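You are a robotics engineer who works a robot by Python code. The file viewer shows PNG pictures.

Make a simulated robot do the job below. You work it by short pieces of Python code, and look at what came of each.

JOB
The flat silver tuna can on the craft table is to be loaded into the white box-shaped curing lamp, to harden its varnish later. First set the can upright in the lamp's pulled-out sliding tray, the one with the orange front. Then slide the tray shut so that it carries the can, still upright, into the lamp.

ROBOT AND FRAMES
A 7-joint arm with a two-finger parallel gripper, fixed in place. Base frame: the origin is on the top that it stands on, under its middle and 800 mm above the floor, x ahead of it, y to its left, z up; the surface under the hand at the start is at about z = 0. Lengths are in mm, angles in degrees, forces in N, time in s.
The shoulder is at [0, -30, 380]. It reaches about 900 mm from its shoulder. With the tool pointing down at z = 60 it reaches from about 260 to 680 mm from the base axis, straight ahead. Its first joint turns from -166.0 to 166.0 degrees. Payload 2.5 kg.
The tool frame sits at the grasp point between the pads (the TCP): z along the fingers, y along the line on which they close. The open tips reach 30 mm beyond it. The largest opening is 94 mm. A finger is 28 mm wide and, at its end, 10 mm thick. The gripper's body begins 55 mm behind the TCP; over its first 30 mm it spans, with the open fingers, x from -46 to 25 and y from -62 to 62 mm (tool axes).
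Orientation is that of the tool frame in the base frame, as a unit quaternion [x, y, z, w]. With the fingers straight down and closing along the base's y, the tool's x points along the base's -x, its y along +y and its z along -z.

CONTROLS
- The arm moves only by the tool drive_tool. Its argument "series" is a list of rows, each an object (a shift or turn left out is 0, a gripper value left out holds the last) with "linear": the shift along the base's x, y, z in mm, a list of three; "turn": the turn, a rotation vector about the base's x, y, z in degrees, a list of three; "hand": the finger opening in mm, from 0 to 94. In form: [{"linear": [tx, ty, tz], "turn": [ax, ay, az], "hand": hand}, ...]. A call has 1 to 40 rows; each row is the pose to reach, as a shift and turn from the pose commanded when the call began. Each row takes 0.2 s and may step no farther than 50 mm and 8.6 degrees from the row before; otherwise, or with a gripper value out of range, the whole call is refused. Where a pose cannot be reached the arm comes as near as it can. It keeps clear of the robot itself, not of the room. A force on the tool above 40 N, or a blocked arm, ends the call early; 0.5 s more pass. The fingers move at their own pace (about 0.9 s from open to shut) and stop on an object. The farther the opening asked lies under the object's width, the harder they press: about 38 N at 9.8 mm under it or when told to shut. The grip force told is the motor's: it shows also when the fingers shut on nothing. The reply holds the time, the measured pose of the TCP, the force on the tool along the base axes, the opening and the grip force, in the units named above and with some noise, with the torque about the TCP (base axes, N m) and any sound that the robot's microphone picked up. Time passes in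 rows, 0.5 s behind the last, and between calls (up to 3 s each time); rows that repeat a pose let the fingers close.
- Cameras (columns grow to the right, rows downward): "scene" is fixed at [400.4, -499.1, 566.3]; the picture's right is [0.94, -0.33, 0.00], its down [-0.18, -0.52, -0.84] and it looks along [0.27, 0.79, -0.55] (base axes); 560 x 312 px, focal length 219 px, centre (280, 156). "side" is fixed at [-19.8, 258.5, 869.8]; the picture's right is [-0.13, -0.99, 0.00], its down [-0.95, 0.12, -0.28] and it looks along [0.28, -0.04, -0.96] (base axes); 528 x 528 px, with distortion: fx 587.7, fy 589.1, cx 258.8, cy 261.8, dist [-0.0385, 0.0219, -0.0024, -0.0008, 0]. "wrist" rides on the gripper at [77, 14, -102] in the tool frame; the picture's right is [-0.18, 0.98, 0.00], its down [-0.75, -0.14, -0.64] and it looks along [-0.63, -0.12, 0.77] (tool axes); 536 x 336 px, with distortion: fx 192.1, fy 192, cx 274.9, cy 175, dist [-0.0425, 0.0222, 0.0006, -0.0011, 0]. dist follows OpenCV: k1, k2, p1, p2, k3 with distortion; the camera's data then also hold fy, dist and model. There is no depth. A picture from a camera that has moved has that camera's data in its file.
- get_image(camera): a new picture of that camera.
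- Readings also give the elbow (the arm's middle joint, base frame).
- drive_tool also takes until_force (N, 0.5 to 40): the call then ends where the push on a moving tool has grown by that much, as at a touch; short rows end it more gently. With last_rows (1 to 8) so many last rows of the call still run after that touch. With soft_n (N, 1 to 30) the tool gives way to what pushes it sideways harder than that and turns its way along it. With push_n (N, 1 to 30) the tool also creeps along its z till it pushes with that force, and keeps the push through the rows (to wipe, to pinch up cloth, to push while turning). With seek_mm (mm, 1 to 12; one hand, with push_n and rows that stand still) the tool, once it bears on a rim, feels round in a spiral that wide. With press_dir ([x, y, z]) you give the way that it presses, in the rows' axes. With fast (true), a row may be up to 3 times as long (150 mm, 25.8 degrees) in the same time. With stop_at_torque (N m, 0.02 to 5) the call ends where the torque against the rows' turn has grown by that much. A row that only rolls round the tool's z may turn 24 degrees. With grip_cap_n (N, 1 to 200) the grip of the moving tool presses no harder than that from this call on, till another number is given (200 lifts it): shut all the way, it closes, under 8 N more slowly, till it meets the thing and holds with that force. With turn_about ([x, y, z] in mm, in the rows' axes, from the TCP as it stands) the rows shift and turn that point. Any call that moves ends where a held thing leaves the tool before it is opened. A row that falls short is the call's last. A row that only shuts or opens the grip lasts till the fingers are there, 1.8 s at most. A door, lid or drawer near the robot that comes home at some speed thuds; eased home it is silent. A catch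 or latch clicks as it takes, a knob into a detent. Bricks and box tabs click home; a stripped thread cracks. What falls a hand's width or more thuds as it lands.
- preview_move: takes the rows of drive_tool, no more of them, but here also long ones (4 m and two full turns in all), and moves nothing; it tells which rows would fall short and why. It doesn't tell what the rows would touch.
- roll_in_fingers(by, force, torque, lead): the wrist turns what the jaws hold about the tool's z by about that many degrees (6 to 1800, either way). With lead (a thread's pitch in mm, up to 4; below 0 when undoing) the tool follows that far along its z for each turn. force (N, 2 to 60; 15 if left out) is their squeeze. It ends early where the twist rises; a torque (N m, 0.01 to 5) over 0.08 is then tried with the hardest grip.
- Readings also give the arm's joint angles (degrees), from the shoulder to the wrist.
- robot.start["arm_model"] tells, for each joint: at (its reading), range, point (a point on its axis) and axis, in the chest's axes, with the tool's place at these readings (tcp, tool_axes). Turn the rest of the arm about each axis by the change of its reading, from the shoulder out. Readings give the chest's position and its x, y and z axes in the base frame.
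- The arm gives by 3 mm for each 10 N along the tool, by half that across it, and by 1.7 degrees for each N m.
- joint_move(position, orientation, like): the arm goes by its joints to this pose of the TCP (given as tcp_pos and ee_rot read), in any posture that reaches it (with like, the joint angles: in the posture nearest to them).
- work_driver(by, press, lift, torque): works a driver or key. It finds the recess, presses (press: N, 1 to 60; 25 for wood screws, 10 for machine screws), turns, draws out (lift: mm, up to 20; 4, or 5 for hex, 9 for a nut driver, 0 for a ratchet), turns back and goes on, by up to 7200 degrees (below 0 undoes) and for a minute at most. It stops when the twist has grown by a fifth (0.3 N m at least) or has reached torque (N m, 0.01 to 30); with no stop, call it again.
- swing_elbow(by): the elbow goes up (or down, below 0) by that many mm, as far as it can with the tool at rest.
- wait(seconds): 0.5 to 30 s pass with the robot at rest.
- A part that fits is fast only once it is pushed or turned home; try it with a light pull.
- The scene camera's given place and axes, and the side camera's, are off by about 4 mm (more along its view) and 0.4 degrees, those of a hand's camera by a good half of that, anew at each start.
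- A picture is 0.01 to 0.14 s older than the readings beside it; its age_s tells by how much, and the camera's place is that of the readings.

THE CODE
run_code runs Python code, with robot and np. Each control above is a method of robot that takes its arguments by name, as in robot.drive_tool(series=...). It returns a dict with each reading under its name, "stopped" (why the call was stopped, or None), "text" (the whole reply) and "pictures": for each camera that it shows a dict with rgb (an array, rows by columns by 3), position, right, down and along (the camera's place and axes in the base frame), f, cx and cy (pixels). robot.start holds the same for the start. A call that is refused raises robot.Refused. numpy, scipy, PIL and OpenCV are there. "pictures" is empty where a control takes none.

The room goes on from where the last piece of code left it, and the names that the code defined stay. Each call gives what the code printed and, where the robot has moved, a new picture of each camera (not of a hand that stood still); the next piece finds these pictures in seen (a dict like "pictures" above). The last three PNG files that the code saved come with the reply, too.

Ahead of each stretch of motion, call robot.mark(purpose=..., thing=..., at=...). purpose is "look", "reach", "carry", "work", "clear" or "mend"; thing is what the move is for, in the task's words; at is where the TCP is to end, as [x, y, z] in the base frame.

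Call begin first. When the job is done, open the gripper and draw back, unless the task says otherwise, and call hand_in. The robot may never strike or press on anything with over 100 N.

Request:
begin()

```text
The code runs in /workdir/runs/start0.
time_s: 0.0
tcp_pos: [282.6, 393.5, 217.7]
ee_rot: [0.0, 1.0, 0.0, 0.0]
wrist_force: [0.6, 0.3, -0.1]
ft_torque: [-0.03, -0.02, 0.0]
width: 93.9
grasp_force: 0.1
joint angles: [-55.5, 40.0, 1.0, 97.6, -1.0, 42.5, 57.0]
elbow: [150.9, 189.2, 636.2]
chest position: [0.5, -0.0, 380.7]
chest axes: [[1.0, 0.0, 0.0], [0.0, 1.0, 0.0], [0.0, 0.0, 1.0]]
at 0 s; pictures: scene, wrist, side
```

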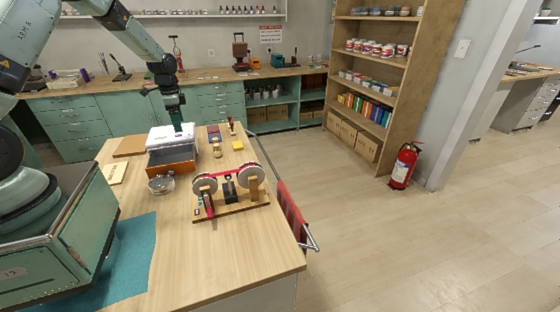

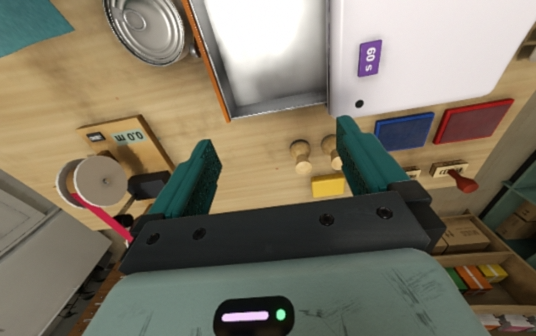

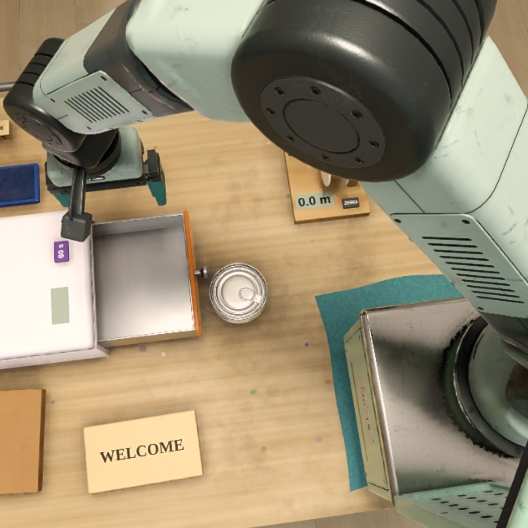

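```python
from PIL import Image
import cv2
S=robot.start
print(S.keys())
for k,v in S['pictures'].items():
    print(k,{a:b for a,b in v.items() if a!='rgb'})
print(S['arm_model'])
def crop(p,box,s,name):
    im=Image.fromarray(p['rgb']).crop(box)
    im=im.resize((im.width*s,im.height*s),Image.BICUBIC); im.save(name)
P0=S['pictures']
crop(P0['side'],(60,180,300,380),5,'a.png')
crop(P0['scene'],(110,100,260,220),8,'b.png')
crop(P0['wrist'],(80,0,400,160),4,'c.png')
```

```text
dict_keys(['stopped', 'text', 'time_s', 'tcp_pos', 'ee_rot', 'wrist_force', 'ft_torque', 'width', 'grasp_force', 'joint angles', 'elbow', 'chest position', 'chest axes', 'pictures', 'arm_model'])
scene {'position': array([ 400.4, -499.1,  566.3]), 'right': array([ 0.945 , -0.3271,  0.    ]), 'down': array([-0.1793, -0.518 , -0.8364]), 'along': array([ 0.2736,  0.7903, -0.5482]), 'f': 219.1, 'cx': 280.0, 'cy': 156.0, 'age_s': 0.105}
wrist {'position': array([205.5, 408.6, 319.5]), 'right': array([ 0.1827,  0.9832, -0.0015]), 'down': array([ 0.754 , -0.1391,  0.642 ]), 'along': array([ 0.6309, -0.1185, -0.7667]), 'f': 192.1, 'cx': 274.9, 'cy': 175.0, 'fy': 192.0, 'dist': array([-0.0425,  0.0222,  0.0006, -0.0011,  0.    ]), 'model': 'radial', 'age_s': 0.041}
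side {'position': array([-19.8, 258.5, 869.8]), 'right': array([-0.1262, -0.992 ,  0.    ]), 'down': array([-0.951 ,  0.1209, -0.2844]), 'along': array([ 0.2821, -0.0359, -0.9587]), 'f': 587.7, 'cx': 258.8, 'cy': 261.8, 'fy': 589.1, 'dist': array([-0.0385,  0.0219, -0.0024, -0.0008,  0.    ]), 'model': 'radial', 'age_s': 0.11}
{'at': [-55.49, 39.97, 1.05, 97.55, -0.99, 42.48, 57.03], 'range': [[-164.0, 164.0], [-84.0, 118.0], [-147.0, 147.0], [2.0, 147.0], [-164.0, 164.0], [-115.0, 115.0], [-172.0, 172.0]], 'point': [[0.0, -30.0, -110.0], [0.0, -30.0, 0.0], [39.9, 28.1, 84.1], [148.7, 187.5, 256.3], [202.4, 269.0, 205.0], [283.4, 394.0, 42.3], [283.4, 394.0, -27.7]], 'axis': [[0.0, 0.0, -1.0], [-0.824, 0.5666, 0.0], [0.364, 0.5294, 0.7664], [-0.8318, 0.5549, 0.0118], [0.3676, 0.5666, -0.7375], [-0.8389, 0.5443, 0.0001], [0.0, 0.0001, -1.0]], 'slides': [False, False, False, False, False, False, False], 'tcp': [283.4, 394.0, -162.7], 'tool_axes': [[-1.0, 0.0, 0.0], [0.0, 1.0, 0.0001], [0.0, 0.0001, -1.0]]}
at 0 s; pictures: a.png, b.png, c.png
```

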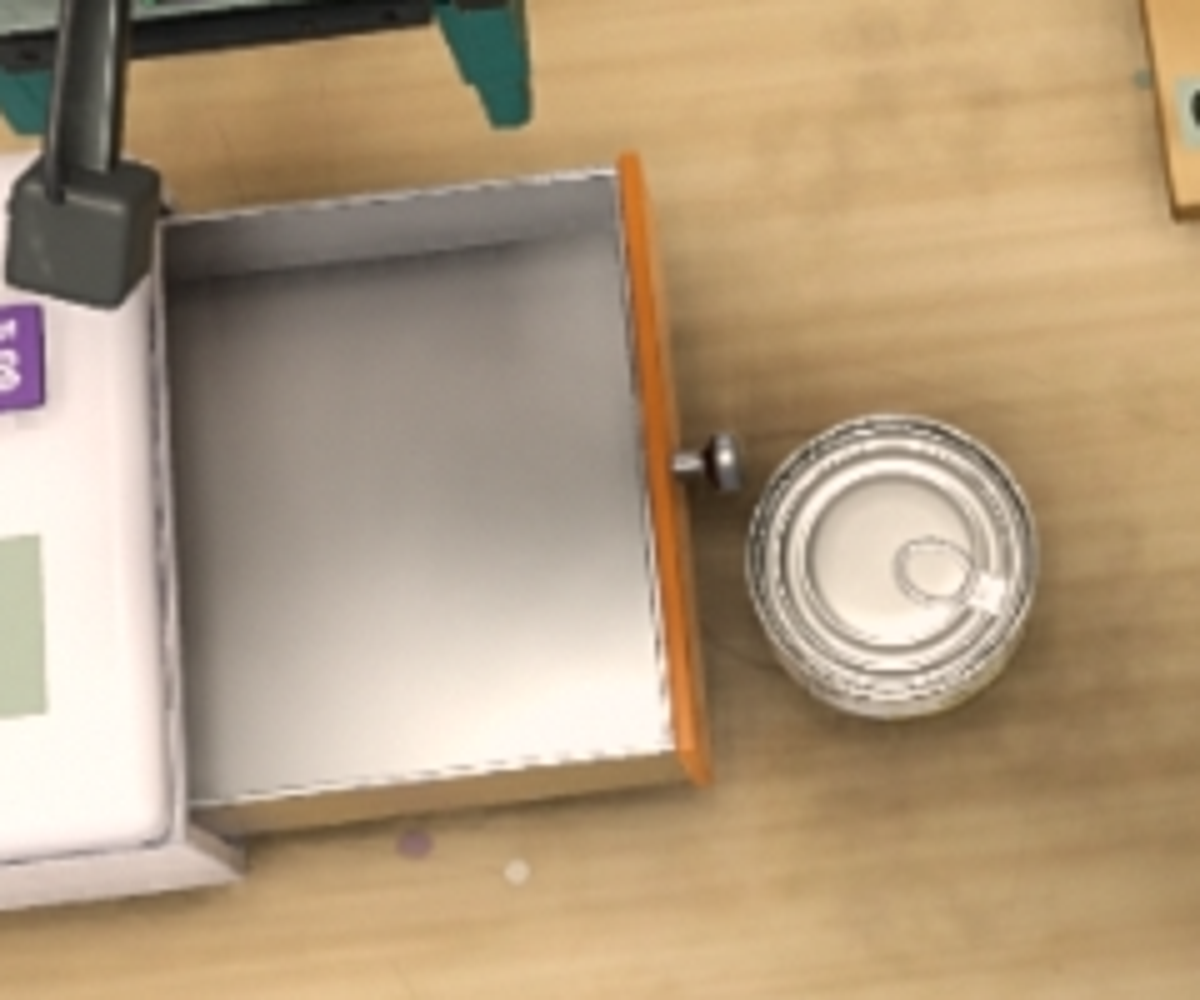

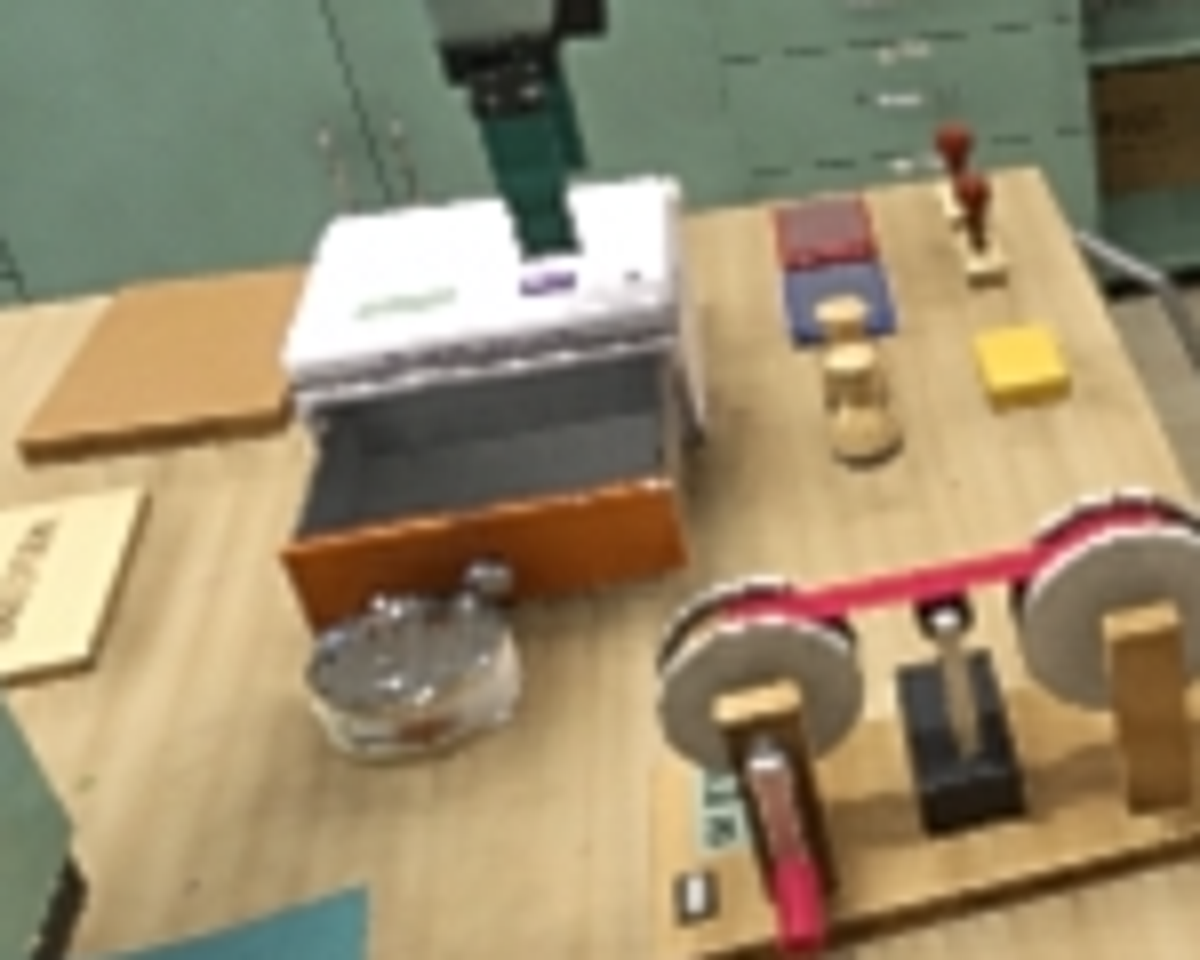

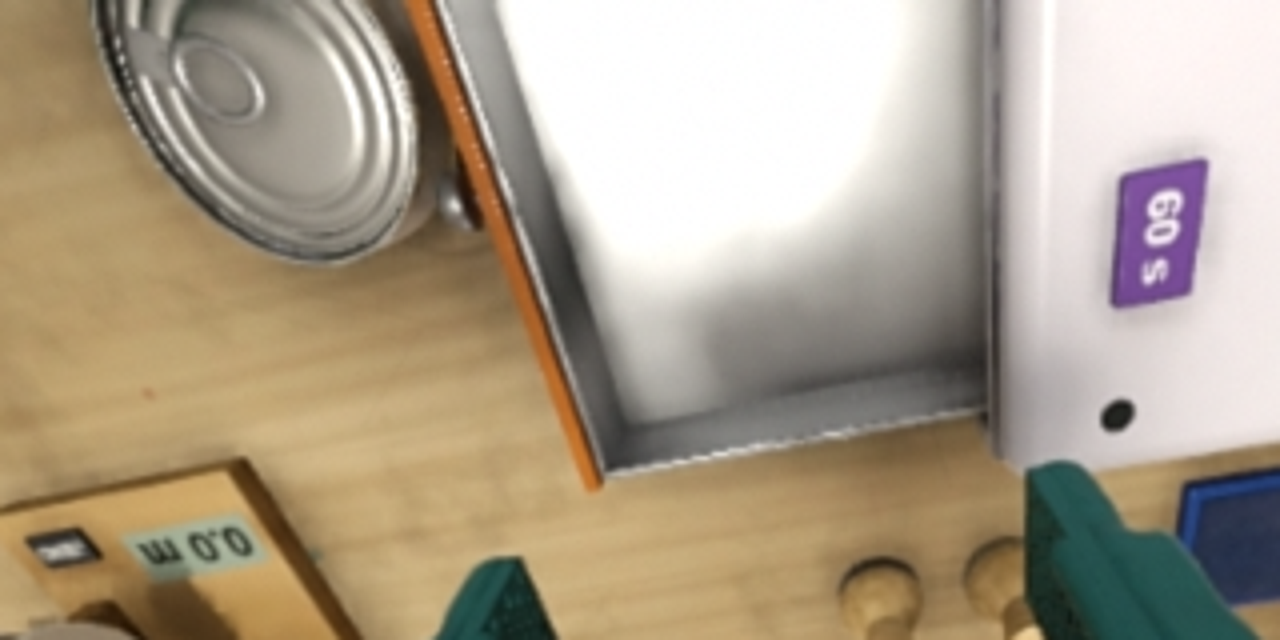

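```python
np.set_printoptions(precision=1,suppress=True)
def Kd(p):
    K=np.array([[p['f'],0,p['cx']],[0,p.get('fy',p['f']),p['cy']],[0,0,1.]])
    return K,np.array(p.get('dist',np.zeros(5)),float)
def Rm(p): return np.array([p['right'],p['down'],p['along']],float)
def ray(p,uv):
    K,d=Kd(p)
    n=cv2.undistortPoints(np.array([[uv]],float),K,d)[0,0]
    v=Rm(p).T@np.array([n[0],n[1],1]); return np.array(p['position'],float),v/np.linalg.norm(v)
def onz(p,uv,z):
    o,v=ray(p,uv); return o+v*(z-o[2])/v[2]
def proj(p,X):
    X=np.atleast_2d(np.array(X,float)); K,d=Kd(p)
    c=(X-p['position'])@Rm(p).T
    return cv2.projectPoints(c,np.zeros(3),np.zeros(3),K,d)[0][:,0]
def tri(obs):
    A=np.zeros((3,3));b=np.zeros(3)
    for p,uv in obs:
        o,v=ray(p,uv);M=np.eye(3)-np.outer(v,v);A+=M;b+=M@o
    X=np.linalg.solve(A,b)
    return X,[np.round(proj(p,X)[0]-uv,1) for p,uv in obs]
sd=lambda x,y:(P0['side'],(60+x/5-.5,180+y/5-.5))
sc=lambda x,y:(P0['scene'],(110+x/8-.5,100+y/8-.5))
wr=lambda x,y:(P0['wrist'],(80+x/4-.5,y/4-.5))
print('front top far',tri([sd(628,153),sc(672,481),wr(594,489)]))
print('front top near',tri([sd(688,752),sc(284,550)]))
print('tray wall far front',tri([sd(615,173),wr(606,474)]))
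print('knob',tri([sd(725,462),sc(488,578),wr(455,200)]))
print('button corner',tri([sd(42,305),wr(1112,306),sc(577,287)]))
print('button corner2',tri([sd(44,404),wr(1122,175),sc(521,294)]))
print('tab ring',tri([sd(933,570),wr(220,80)]))
print('can centre',tri([sd(892,560),sc(412,655)]))
print('board corner',tri([sd(1176,217),wr(240,460)]))
print('tray wall far rear',tri([sd(165,222),wr(985,410)]))
print('lamp near bottom corner',onz(*sd(243,878),0))
print('lamp near top corner',tri([sd(180,840),sc(290,385)]))
print('paint spot', tri([sd(1141,274),wr(316,555)]))
```

```text
front top far (array([308.8, 323. ,  60.8]), [array([2.1, 0.9]), array([ 0.1, -0.4]), array([1.5, 0. ])])
front top near (array([129.8, 325. ,  58.1]), [array([0.8, 1.3]), array([ 0.5, -0.3])])
tray wall far front (array([300.8, 329.6,  69.7]), [array([0. , 0.3]), array([0. , 0.3])])
knob (array([217.5, 304.3,  36.1]), [array([3. , 1.4]), array([ 0.5, -0.7]), array([ 2.1, -0.3])])
button corner (array([268.7, 486.7,  98.1]), [array([1.5, 1.4]), array([ 0.9, -0.2]), array([ 0.4, -0.3])])
button corner2 (array([239.3, 486.7,  98.8]), [array([1.7, 1.7]), array([1.2, 0. ]), array([ 0.5, -0.3])])
tab ring (array([178.4, 251.8,  42.9]), [array([-0. ,  0.1]), array([-0. ,  0.1])])
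can centre (array([184.6, 262.2,  26.7]), [array([0.9, 1.5]), array([ 0.6, -0.4])])
board corner (array([287.2, 163.3,  13.3]), [array([0. , 0.2]), array([0. , 0.2])])
tray wall far rear (array([279.6, 446.2, 127. ]), [array([ 0., -0.]), array([-0., -0.])])
lamp near bottom corner [121.6 465.2   0. ]
lamp near top corner (array([119. , 462.2,  76.4]), [array([1. , 1.7]), array([ 0.6, -0.3])])
paint spot (array([298.6, 179.8,  21.1]), [array([ -4.3, -18.7]), array([ -8.5, -17. ])])
at 0 s; pictures: none, as the robot has not moved
```

```python
def avg(cam,n=8):
    ps=[]
    for i in range(n):
        r=robot.get_image(camera=cam)
        ps.append(r['pictures'][cam])
    p=dict(ps[-1]); p['rgb']=np.mean([q['rgb'].astype(float) for q in ps],0).round().astype(np.uint8)
    for k in ['position','right','down','along']: p[k]=np.mean([q[k] for q in ps],0)
    return p
A0={c:avg(c) for c in ['side','wrist','scene']}
crop(A0['side'],(185,250,280,335),12,'a.png')
crop(A0['scene'],(138,150,208,205),16,'b.png')
crop(A0['wrist'],(95,0,215,80),10,'c.png')
print(A0['wrist']['position'],A0['wrist']['along'])
```

```text
[205.5 408.6 319.5] [ 0.6 -0.1 -0.8]
at 0 s; pictures: a.png, b.png, c.png
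```

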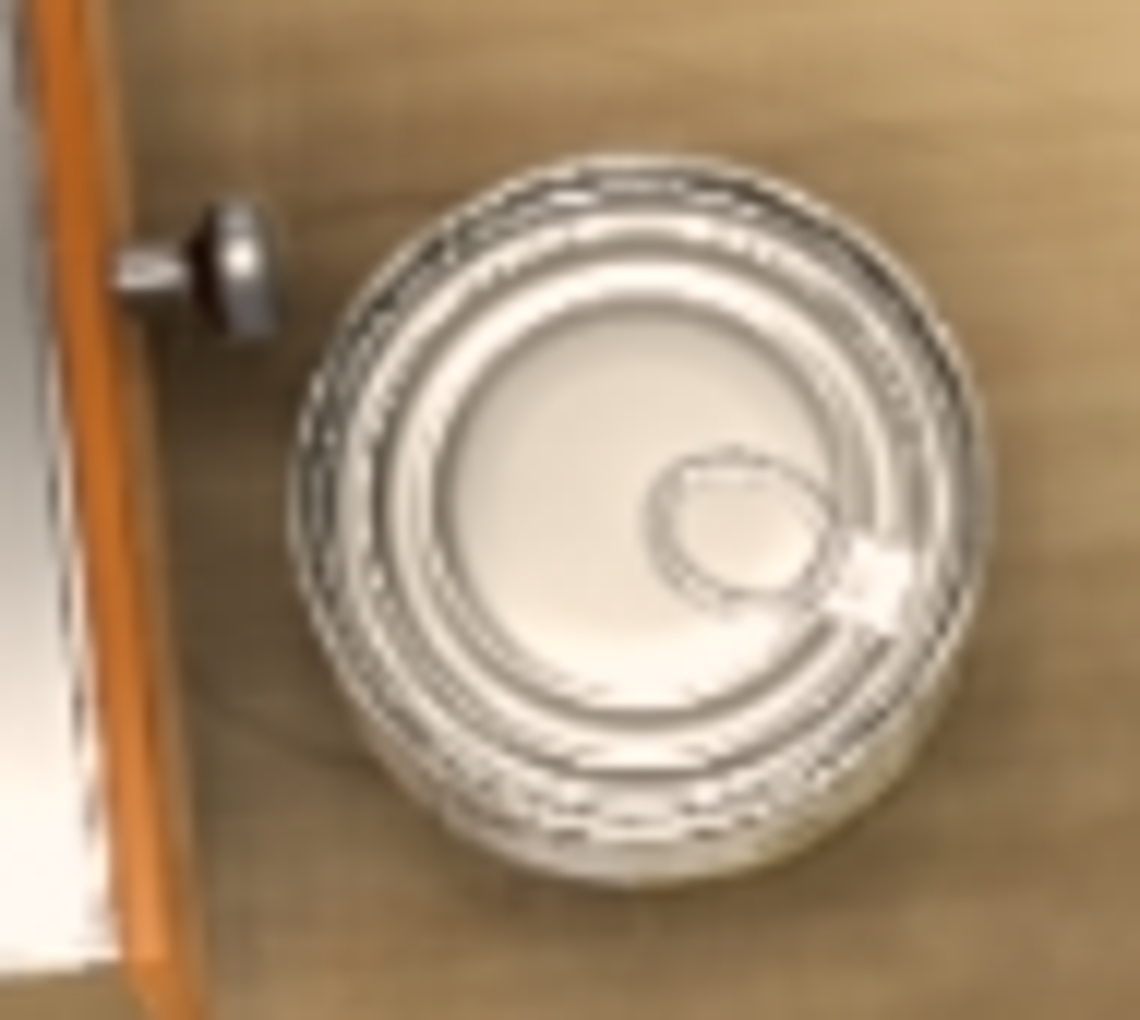

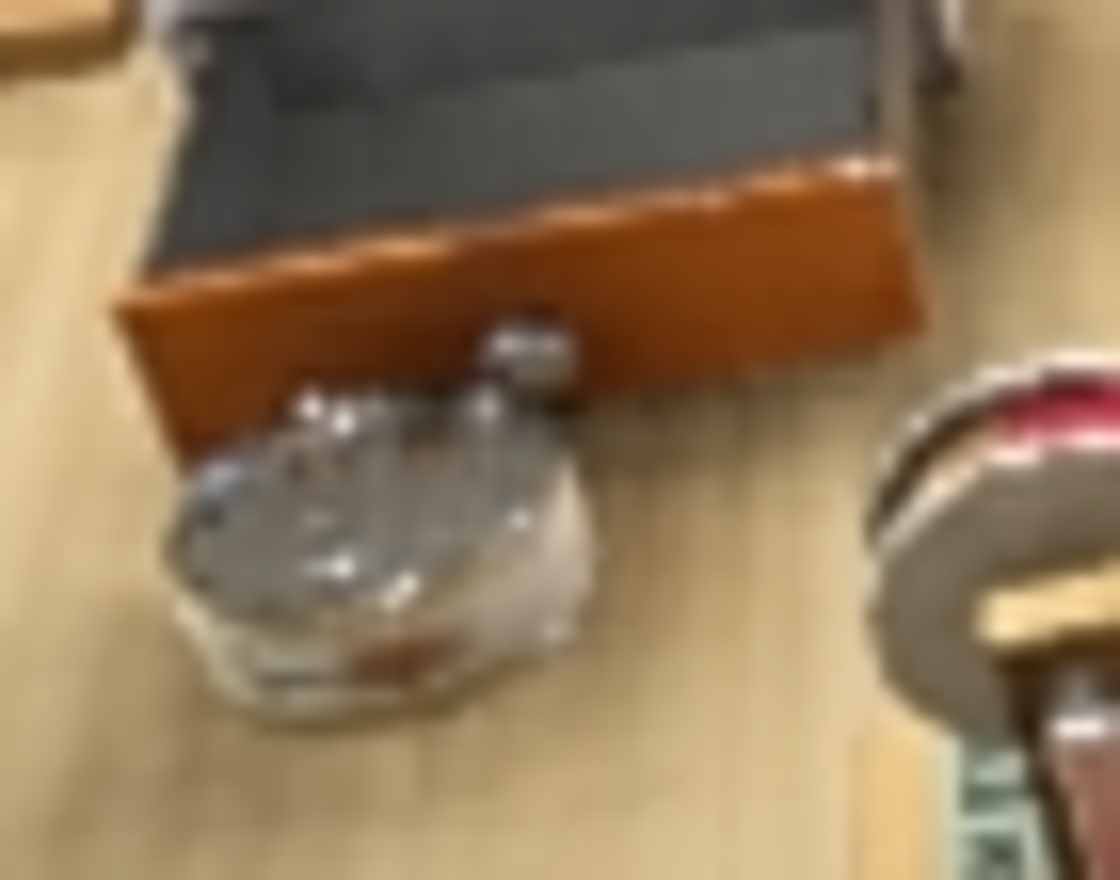

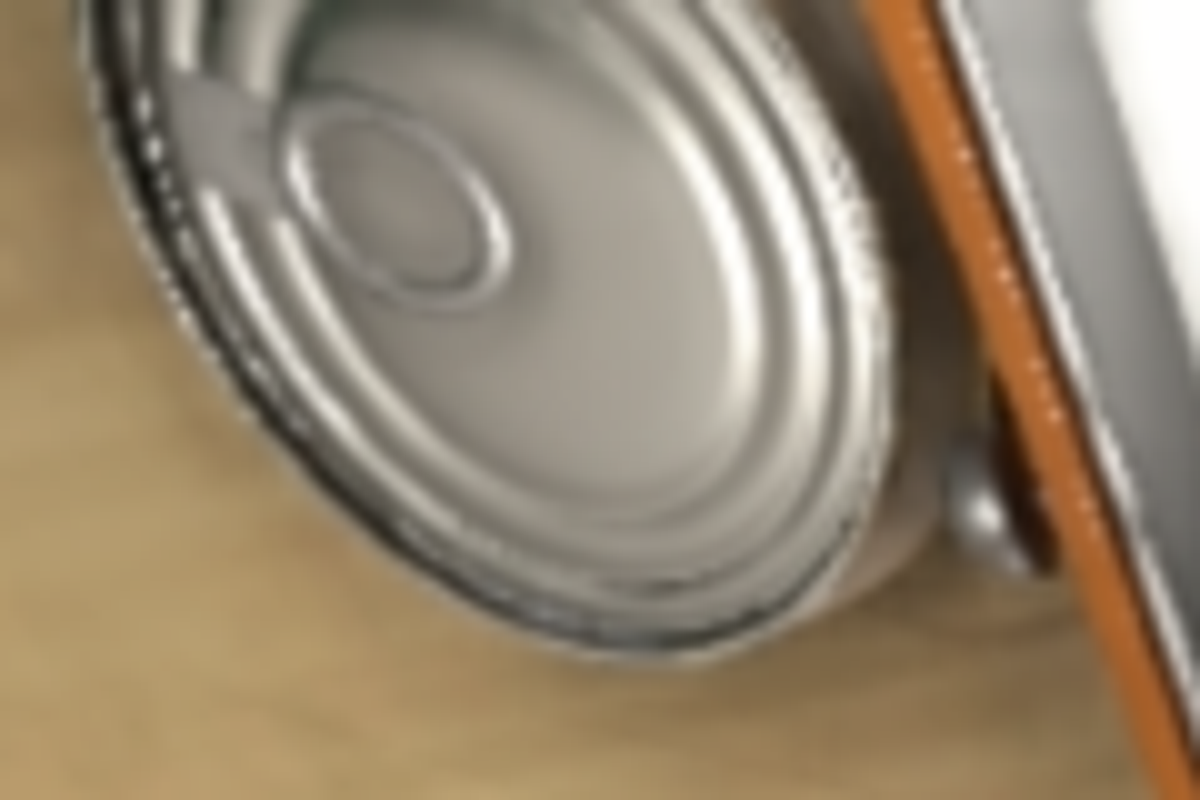

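```python
from scipy.optimize import least_squares
from scipy.spatial.transform import Rotation as Rot
def px(box,s,pts): return [(box[0]+x/s-.5,box[1]+y/s-.5) for x,y in pts]
rs=px((185,250),12,[(640,152),(288,500),(995,490),(400,245),(885,250),(315,365),(965,365),(520,172),(765,175),(318,630),(965,628),(640,848)])
rw=px((95,0),10,[(75,20),(100,170),(170,320),(300,485),(450,605),(650,668),(800,610),(870,500),(893,350),(865,190),(770,20)])
def fitc(p,uvs,z):
    X=np.array([onz(p,u,z)[:2] for u in uvs])
    r=least_squares(lambda q:np.linalg.norm(X-q[:2],axis=1)-q[2],[*X.mean(0),40])
    return r.x,np.abs(r.fun).max()
for z in [28,32,36,40,44]:
    print(z,fitc(A0['side'],rs,z),fitc(A0['wrist'],rw,z))
print('bottom near side',onz(A0['side'],px((185,250),12,[(650,890)])[0],0))
print('bottom wrist',[onz(A0['wrist'],u,0) for u in px((95,0),10,[(860,595),(920,545)])])
print(robot.preview_move(series=[{'linear':[-97,-131,-100],'turn':[0,0,90],'hand':94},{'linear':[-97,-131,-182],'turn':[0,0,90]},{'linear':[-97,-131,-90],'turn':[0,0,90]},{'linear':[-65,0,-90],'turn':[0,0,90]},{'linear':[-65,0,-175],'turn':[0,0,90]}])['text'])
crop(A0['side'],(0,100,220,380),4,'a.png')
crop(A0['wrist'],(0,0,536,336),2,'b.png')
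crop(A0['scene'],(100,40,240,200),6,'c.png')
```

```text
28 (array([188. , 263.2,  43.4]), np.float64(0.6647759006047949)) (array([183.3, 253.2,  44.3]), np.float64(0.8744570496365256))
32 (array([187. , 263.1,  43.2]), np.float64(0.6616170703379112)) (array([183.6, 255.3,  43.7]), np.float64(0.8624576391123284))
36 (array([186. , 263.1,  43. ]), np.float64(0.658458239805249)) (array([183.9, 257.4,  43.1]), np.float64(0.8504582281384359))
40 (array([185. , 263.1,  42.8]), np.float64(0.6552994095706808)) (array([184.2, 259.6,  42.5]), np.float64(0.8384588176398111))
44 (array([184. , 263.1,  42.6]), np.float64(0.6521405783828556)) (array([184.5, 261.7,  41.9]), np.float64(0.8264594062177153))
bottom near side [144.2 268.    0. ]
bottom wrist [array([226.3, 264.4,   0. ]), array([222.2, 276. ,   0. ])]
every row is in reach
at 0 s; pictures: scene, wrist, side, a.png, b.png, c.png
```

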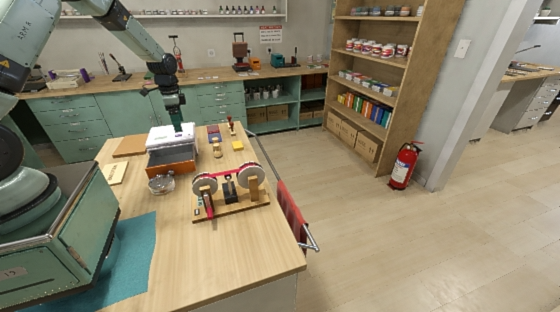

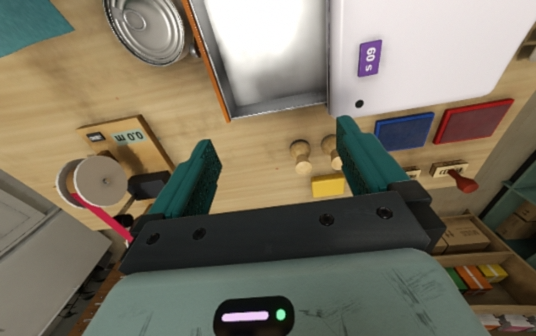

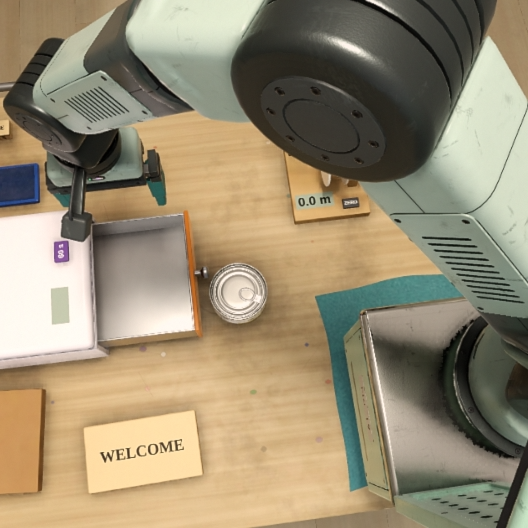

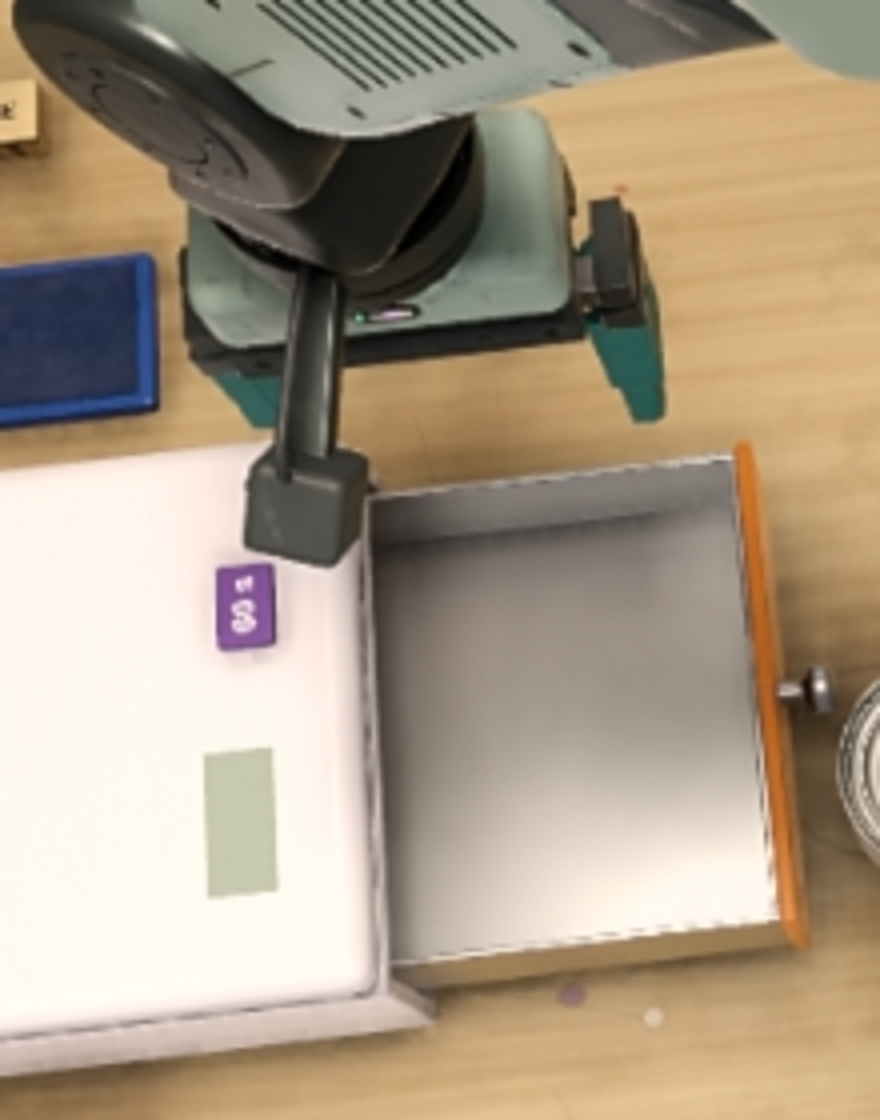

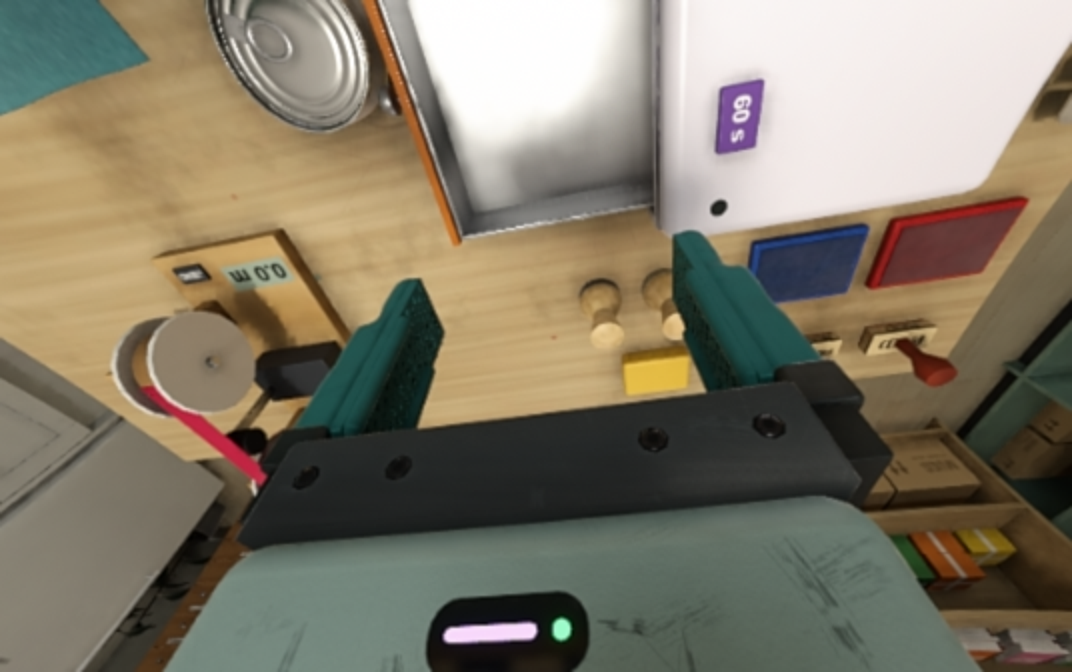

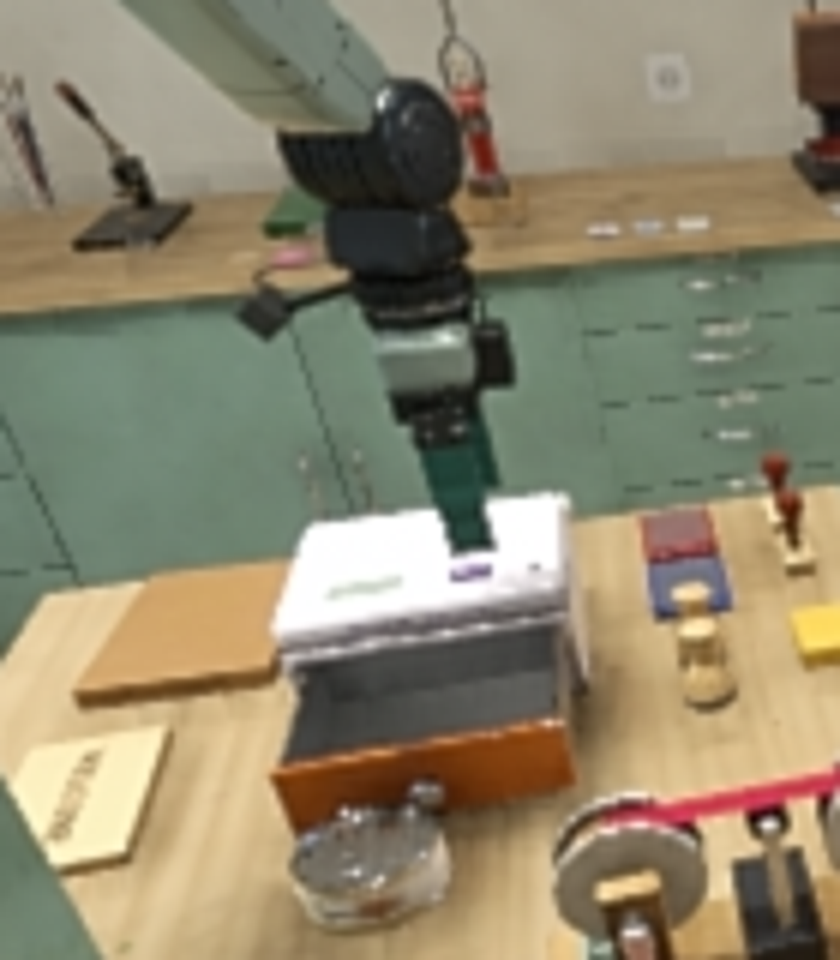

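```python
cmd={'p':np.array(S['tcp_pos'],float),'R':Rot.from_quat(S['ee_rot'])}
def ease(t): return t*t*(3-2*t)
def rows_to(p,R=None,n=10,hand=None):
    d=np.array(p,float)-cmd['p']
    rv=np.zeros(3) if R is None else (R*cmd['R'].inv()).as_rotvec(degrees=True)
    rows=[]
    for i in range(1,n+1):
        s=ease(i/n); r={'linear':(d*s).tolist(),'turn':(rv*s).tolist()}
        if hand is not None: r['hand']=hand
        rows.append(r)
    return rows
def run(rows,**k):
    r=robot.drive_tool(series=rows,**k)
    if r['stopped'] is None:
        cmd['p']=cmd['p']+np.array(rows[-1].get('linear',[0,0,0]))
        cmd['R']=Rot.from_rotvec(rows[-1].get('turn',[0,0,0]),degrees=True)*cmd['R']
    else:
        cmd['p']=np.array(r['tcp_pos'],float); cmd['R']=Rot.from_quat(r['ee_rot'])
    print(r['text']); return r
Rg=Rot.from_euler('z',90,degrees=True)*Rot.from_quat([0,1,0,0])
robot.mark(purpose='reach',thing='tuna can',at=[185,260,36])
r=run(rows_to([185,260,105],Rg,n=16,hand=94))
```

```text
time_s: 3.6
tcp_pos: [187.3, 260.6, 104.4]
ee_rot: [0.709, -0.705, -0.002, -0.001]
wrist_force: [0.3, -0.2, -0.2]
ft_torque: [-0.01, -0.02, 0.01]
width: 93.9
grasp_force: 0.0
joint angles: [-51.0, 42.1, 7.1, 131.8, -37.5, 7.7, 3.2]
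elbow: [167.7, 188.1, 624.0]
joints allow a turn about the tool's z of: [280.0, -210.0]
chest position: [0.5, -0.0, 380.7]
chest axes: [[1.0, 0.0, 0.0], [0.0, 1.0, 0.0], [0.0, 0.0, 1.0]]
at 4 s; pictures: scene, wrist, side
```

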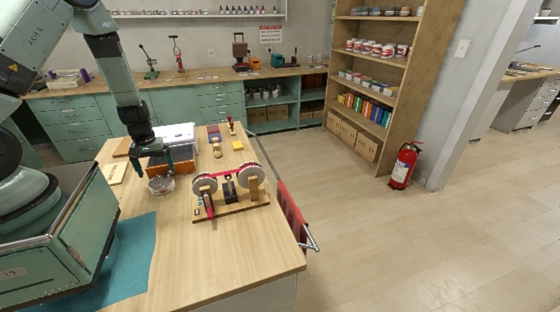

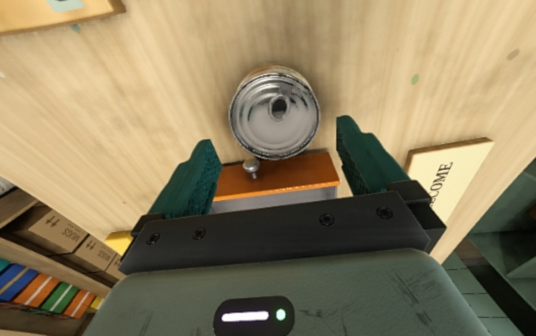

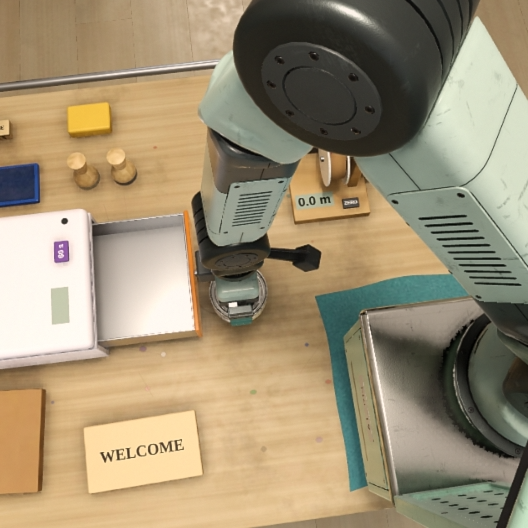

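```python
A1={c:avg(c,6) for c in ['side','wrist','scene']}
g=robot.get_image(camera='wrist'); print(g['text'])
print(A1['wrist']['position'])
crop(A1['wrist'],(190,50,370,210),6,'a.png')
crop(A1['scene'],(120,130,208,205),12,'b.png')
```

```text
taken
[171.9 184.2 206.6]
at 4 s; pictures: a.png, b.png
```

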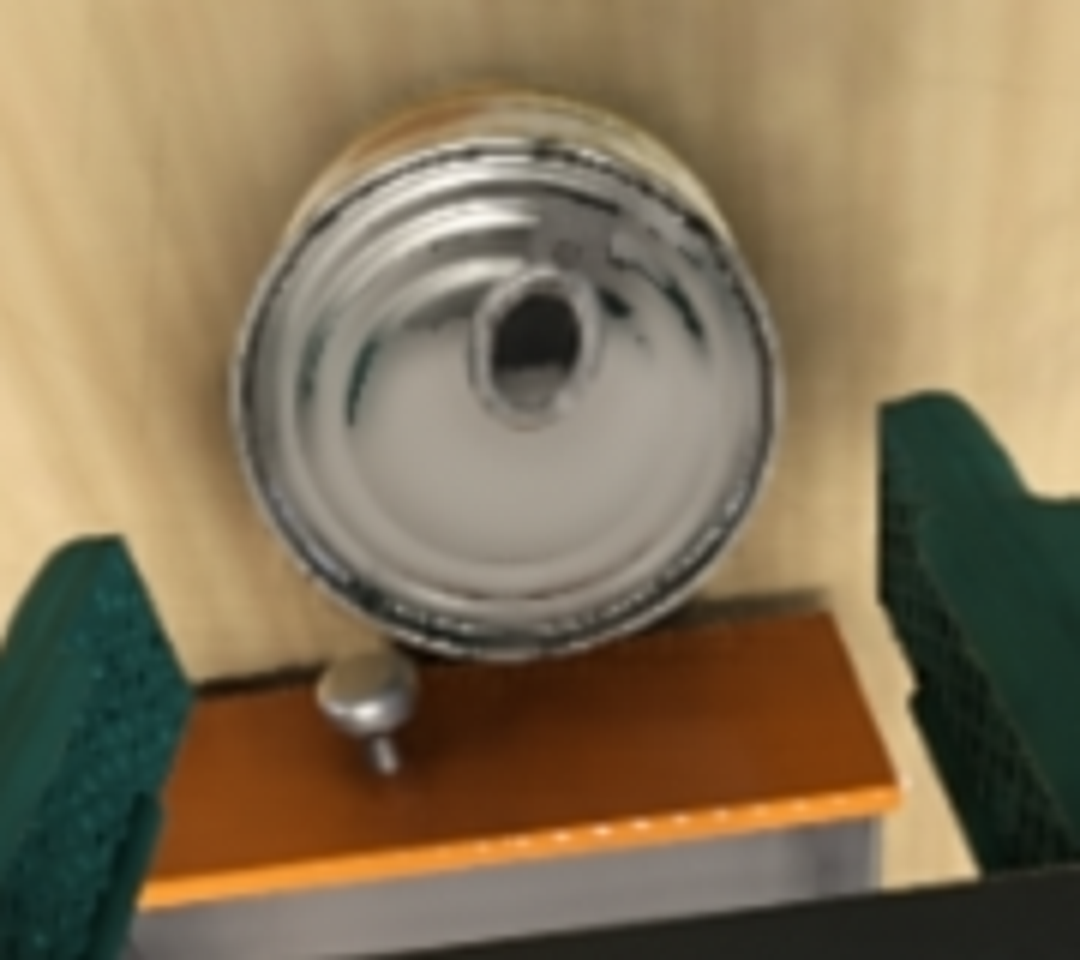

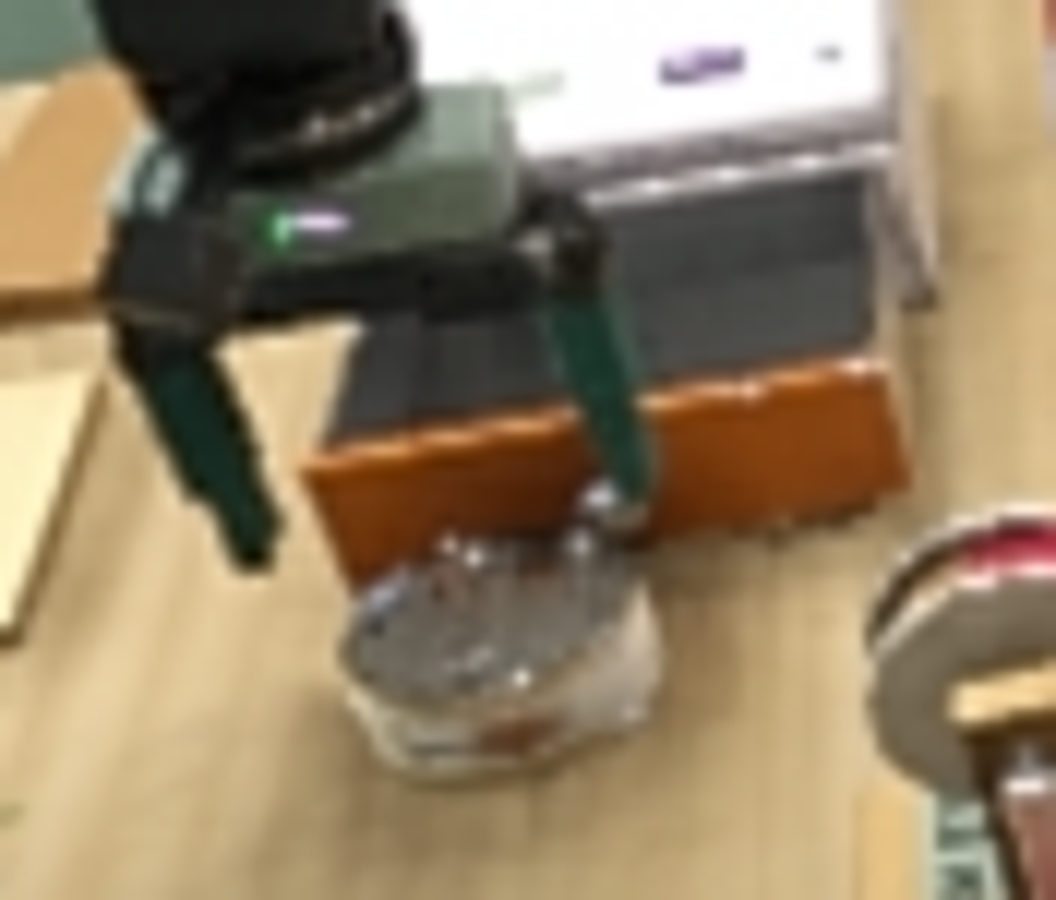

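```python
B=(190,50)
rw1=px(B,6,[(230,400),(786,390),(510,663),(510,137),(300,228),(730,245),(305,585),(715,570),(255,295),(400,645),(620,640),(400,160),(640,165),(765,485),(250,495)])
for z in [28,32,36,40,44]: print(z,fitc(A1['wrist'],rw1,z),fitc(A0['wrist'],rw,z)[0])
for z in [-3,0,3]: print('bottom',[onz(A1['wrist'],u,z) for u in px(B,6,[(500,85),(380,120),(630,122)])])
w1=lambda x,y:(A1['wrist'],px(B,6,[(x,y)])[0])
print('finger tip corners',onz(*w1(120,535),74.4),onz(*w1(190,690),74.4),onz(*w1(880,405),74.4),onz(*w1(880,600),74.4))
s2=lambda x,y:(A0['side'],px((185,250),12,[(x,y)])[0])
w0=lambda x,y:(A0['wrist'],px((95,0),10,[(x,y)])[0])
print('front top near outer corner',tri([w1(900,783),s2(165,958)]))
print('front bottom near',tri([w1(830,612),sd(712,783)]))
print('knob face',tri([w1(365,678),s2(272,265)]))
print('knob root',tri([w1(388,770),s2(122,270)]))
print('rivet',tri([w1(568,250),w0(252,140)]),tri([w1(568,250),s2(855,582)]))
print('board corner',tri([(A1['wrist'],(126,11)),wr(240,460)]))
print(A1['wrist']['right']*100,A1['wrist']['along']*100, r['pictures']['wrist']['position'] if r['pictures'] else None)
```

```text
28 (array([187.5, 265.4,  45.4]), np.float64(0.7697656151810222)) [183.3 253.2  44.3]
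32 (array([187.2, 263.6,  44.4]), np.float64(0.7525256237867382)) [183.6 255.3  43.7]
36 (array([186.8, 261.8,  43.4]), np.float64(0.7352856320302195)) [183.9 257.4  43.1]
40 (array([186.5, 260. ,  42.4]), np.float64(0.7180456407078566)) [184.2 259.6  42.5]
44 (array([186.1, 258.1,  41.4]), np.float64(0.7008056495159707)) [184.5 261.7  41.9]
bottom [array([180.1, 219.1,  -3. ]), array([200.4, 220.6,  -3. ]), array([160.1, 228.2,  -3. ])]
bottom [array([180. , 218.6,   0. ]), array([200. , 220.1,   0. ]), array([160.3, 227.6,   0. ])]
bottom [array([179.9, 218.1,   3. ]), array([199.6, 219.6,   3. ]), array([160.5, 227. ,   3. ])]
finger tip corners [235.3 248.3  74.4] [235.2 273.9  74.4] [138.4 247.8  74.4] [137.8 276.1  74.4]
front top near outer corner (array([131. , 323.6,  61.4]), [array([-0.7,  0.5]), array([0.4, 0.5])])
front bottom near (array([131. , 323.9,   7.5]), [array([-0.2,  0.1]), array([0.1, 0.1])])
knob face (array([221.3, 304.7,  33.6]), [array([ 0.3, -0.1]), array([-0. , -0.2])])
knob root (array([221.1, 322.7,  39.6]), [array([ 0.1, -0. ]), array([-0. , -0.1])])
rivet (array([171.6, 235.1,  36.3]), [array([ 1.6, -0. ]), array([0.7, 1.6])]) (array([173.5, 238.1,  26.6]), [array([-0.4,  0.5]), array([0.2, 0.3])])
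board corner (array([287.6, 160.1,   8.5]), [array([-1. , -0.2]), array([ 0. , -0.4])])
[-98.4  17.9   0. ] [ 11.5  63.4 -76.4] None
at 4 s; pictures: none, as the robot has not moved
```

```python
robot.mark(purpose='reach',thing='tuna can',at=[186,260,37])
r=run(rows_to([185.3,260,37],n=8),until_force=8)
```

```text
time_s: 6.8
tcp_pos: [186.5, 261.4, 35.6]
ee_rot: [0.708, -0.707, -0.001, -0.001]
wrist_force: [0.1, -0.4, -0.9]
ft_torque: [-0.02, 0.0, 0.01]
width: 93.9
grasp_force: 0.0
joint angles: [-58.8, 53.7, -1.6, 127.9, -37.0, -2.2, 4.8]
elbow: [166.1, 239.3, 565.9]
joints allow a turn about the tool's z of: [300.0, -230.0]
chest position: [0.5, -0.0, 380.7]
chest axes: [[1.0, 0.0, 0.0], [0.0, 1.0, 0.0], [0.0, 0.0, 1.0]]
at 7 s; pictures: scene, wrist, side
```

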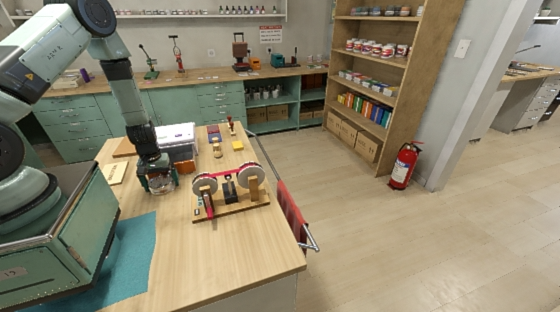

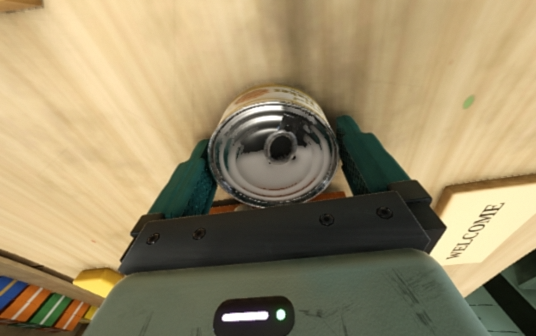

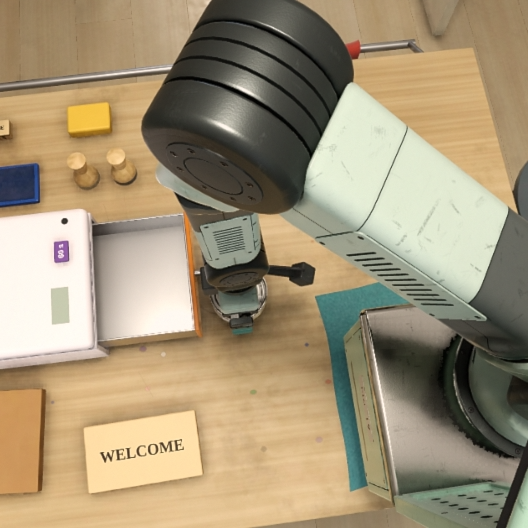

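```python
r=run([{'hand':74}])
```

```text
time_s: 7.5
tcp_pos: [186.6, 261.5, 35.6]
ee_rot: [0.708, -0.707, -0.001, -0.001]
wrist_force: [0.2, -0.2, -0.4]
mean force: [-0.2, -0.1, -0.07]
ft_torque: [-0.02, 0.01, -0.04]
width: 86.0
grasp_force: 38.2
joint angles: [-58.8, 53.8, -1.6, 127.9, -37.1, -2.2, 4.8]
elbow: [166.1, 239.3, 565.9]
joints allow a turn about the tool's z of: [300.0, -230.0]
chest position: [0.5, -0.0, 380.7]
chest axes: [[1.0, 0.0, 0.0], [0.0, 1.0, 0.0], [0.0, 0.0, 1.0]]
at 7 s; pictures: scene, wrist, side
```

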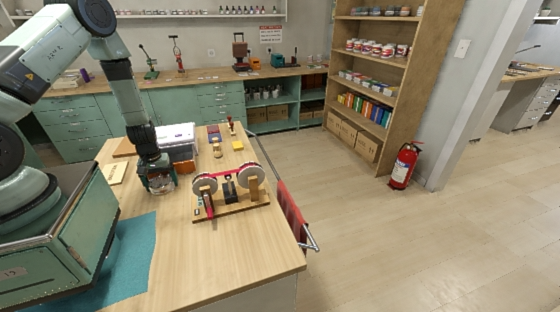

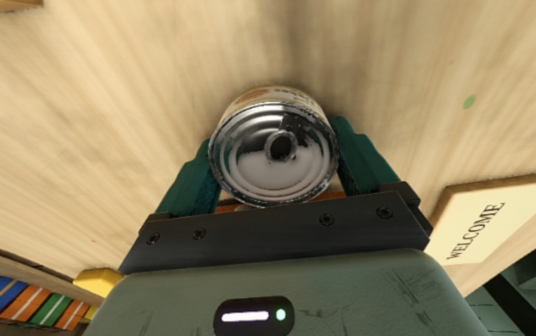

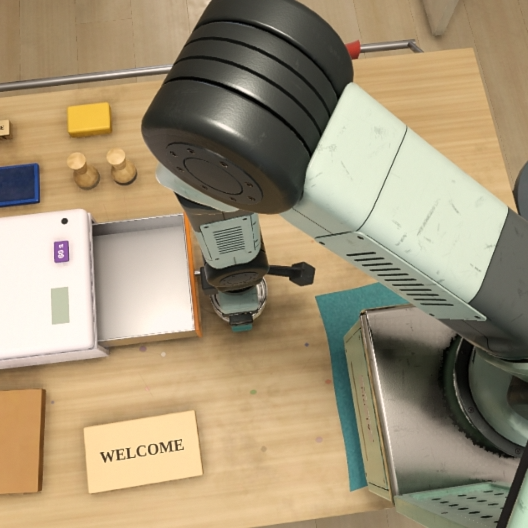

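```python
from scipy.interpolate import BSpline
def path(ctrl,n,R=None,t0=0,t1=1,hands=None):
    C=np.vstack([cmd['p'],np.array(ctrl,float)]);k=2
    t=np.r_[[0]*k,np.linspace(0,1,len(C)-k+1),[1]*k]
    X=BSpline(t,C,k)(np.linspace(0,1,500)); L=np.r_[0,np.cumsum(np.linalg.norm(np.diff(X,axis=0),axis=1))];L/=L[-1]
    rv=np.zeros(3) if R is None else (R*cmd['R'].inv()).as_rotvec(degrees=True)
    rows=[]
    for i in range(1,n+1):
        s=ease(i/n); p=np.array([np.interp(s,L,X[:,j]) for j in range(3)])
        a=ease(np.clip((i/n-t0)/(t1-t0),0,1))
        row={'linear':(p-cmd['p']).tolist(),'turn':(rv*a).tolist()}
        if hands: row['hand']=hands(p,i)
        rows.append(row)
    return rows
rows=path([[185.3,260,85],[186,262,132],[219,391,135],[219.5,392,108]],16)
print(np.array([x['linear'] for x in rows])+cmd['p'])
robot.mark(purpose='carry',thing='tuna can',at=[220,393,47])
r=run(rows)
```

```text
[[185.3 260.   39.6]
 [185.3 260.   46.8]
 [185.3 260.1  58. ]
 [185.4 260.2  72.6]
 [185.5 260.4  89.9]
 [185.7 261.  109.1]
 [188.8 273.1 124.4]
 [193.9 292.7 130.5]
 [199.1 313.2 132.9]
 [204.2 333.1 133.6]
 [209.  351.8 132.8]
 [213.2 368.3 130.1]
 [216.6 381.4 124.8]
 [218.7 389.3 117.3]
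 [219.4 391.8 110.5]
 [219.5 392.  108. ]]
time_s: 11.1
tcp_pos: [220.2, 391.5, 107.3]
ee_rot: [0.708, -0.707, -0.001, -0.001]
wrist_force: [0.4, 0.1, -2.6]
ft_torque: [-0.03, 0.03, 0.01]
width: 86.0
grasp_force: 38.0
joint angles: [-48.6, 51.2, 18.3, 105.1, -30.8, 28.5, -2.2]
elbow: [193.7, 204.2, 580.6]
joints allow a turn about the tool's z of: [250.0, -200.0]
chest position: [0.5, -0.0, 380.7]
chest axes: [[1.0, 0.0, 0.0], [0.0, 1.0, 0.0], [0.0, 0.0, 1.0]]
at 11 s; pictures: scene, wrist, side
```

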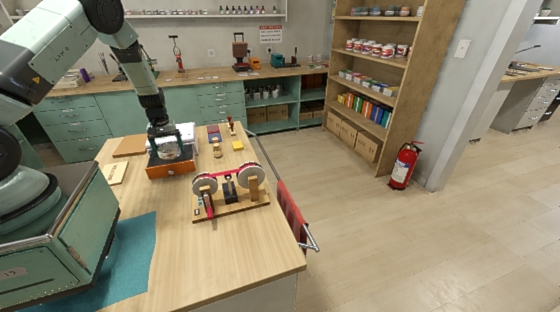

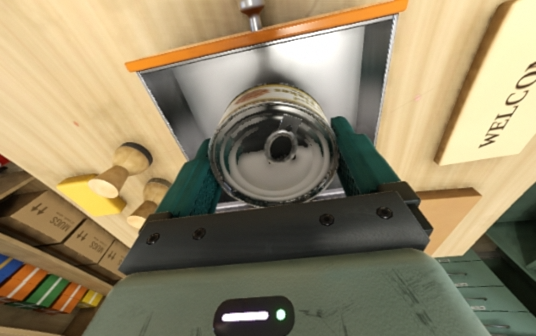

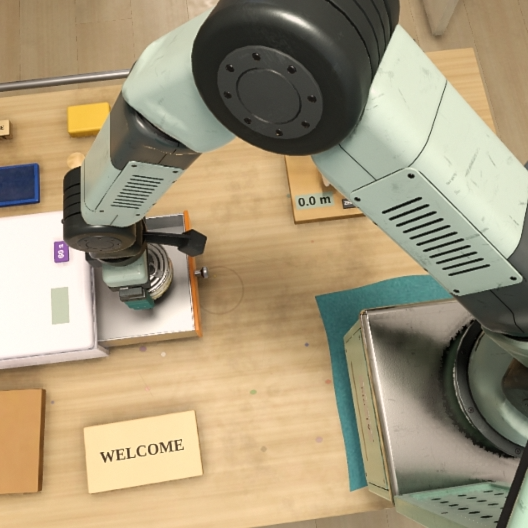

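```python
A2={c:avg(c,6) for c in ['side','wrist','scene']}
crop(A2['wrist'],(110,0,420,230),4,'a.png')
crop(A2['scene'],(125,100,215,190),11,'b.png')
```

```text
at 11 s; pictures: a.png, b.png
```

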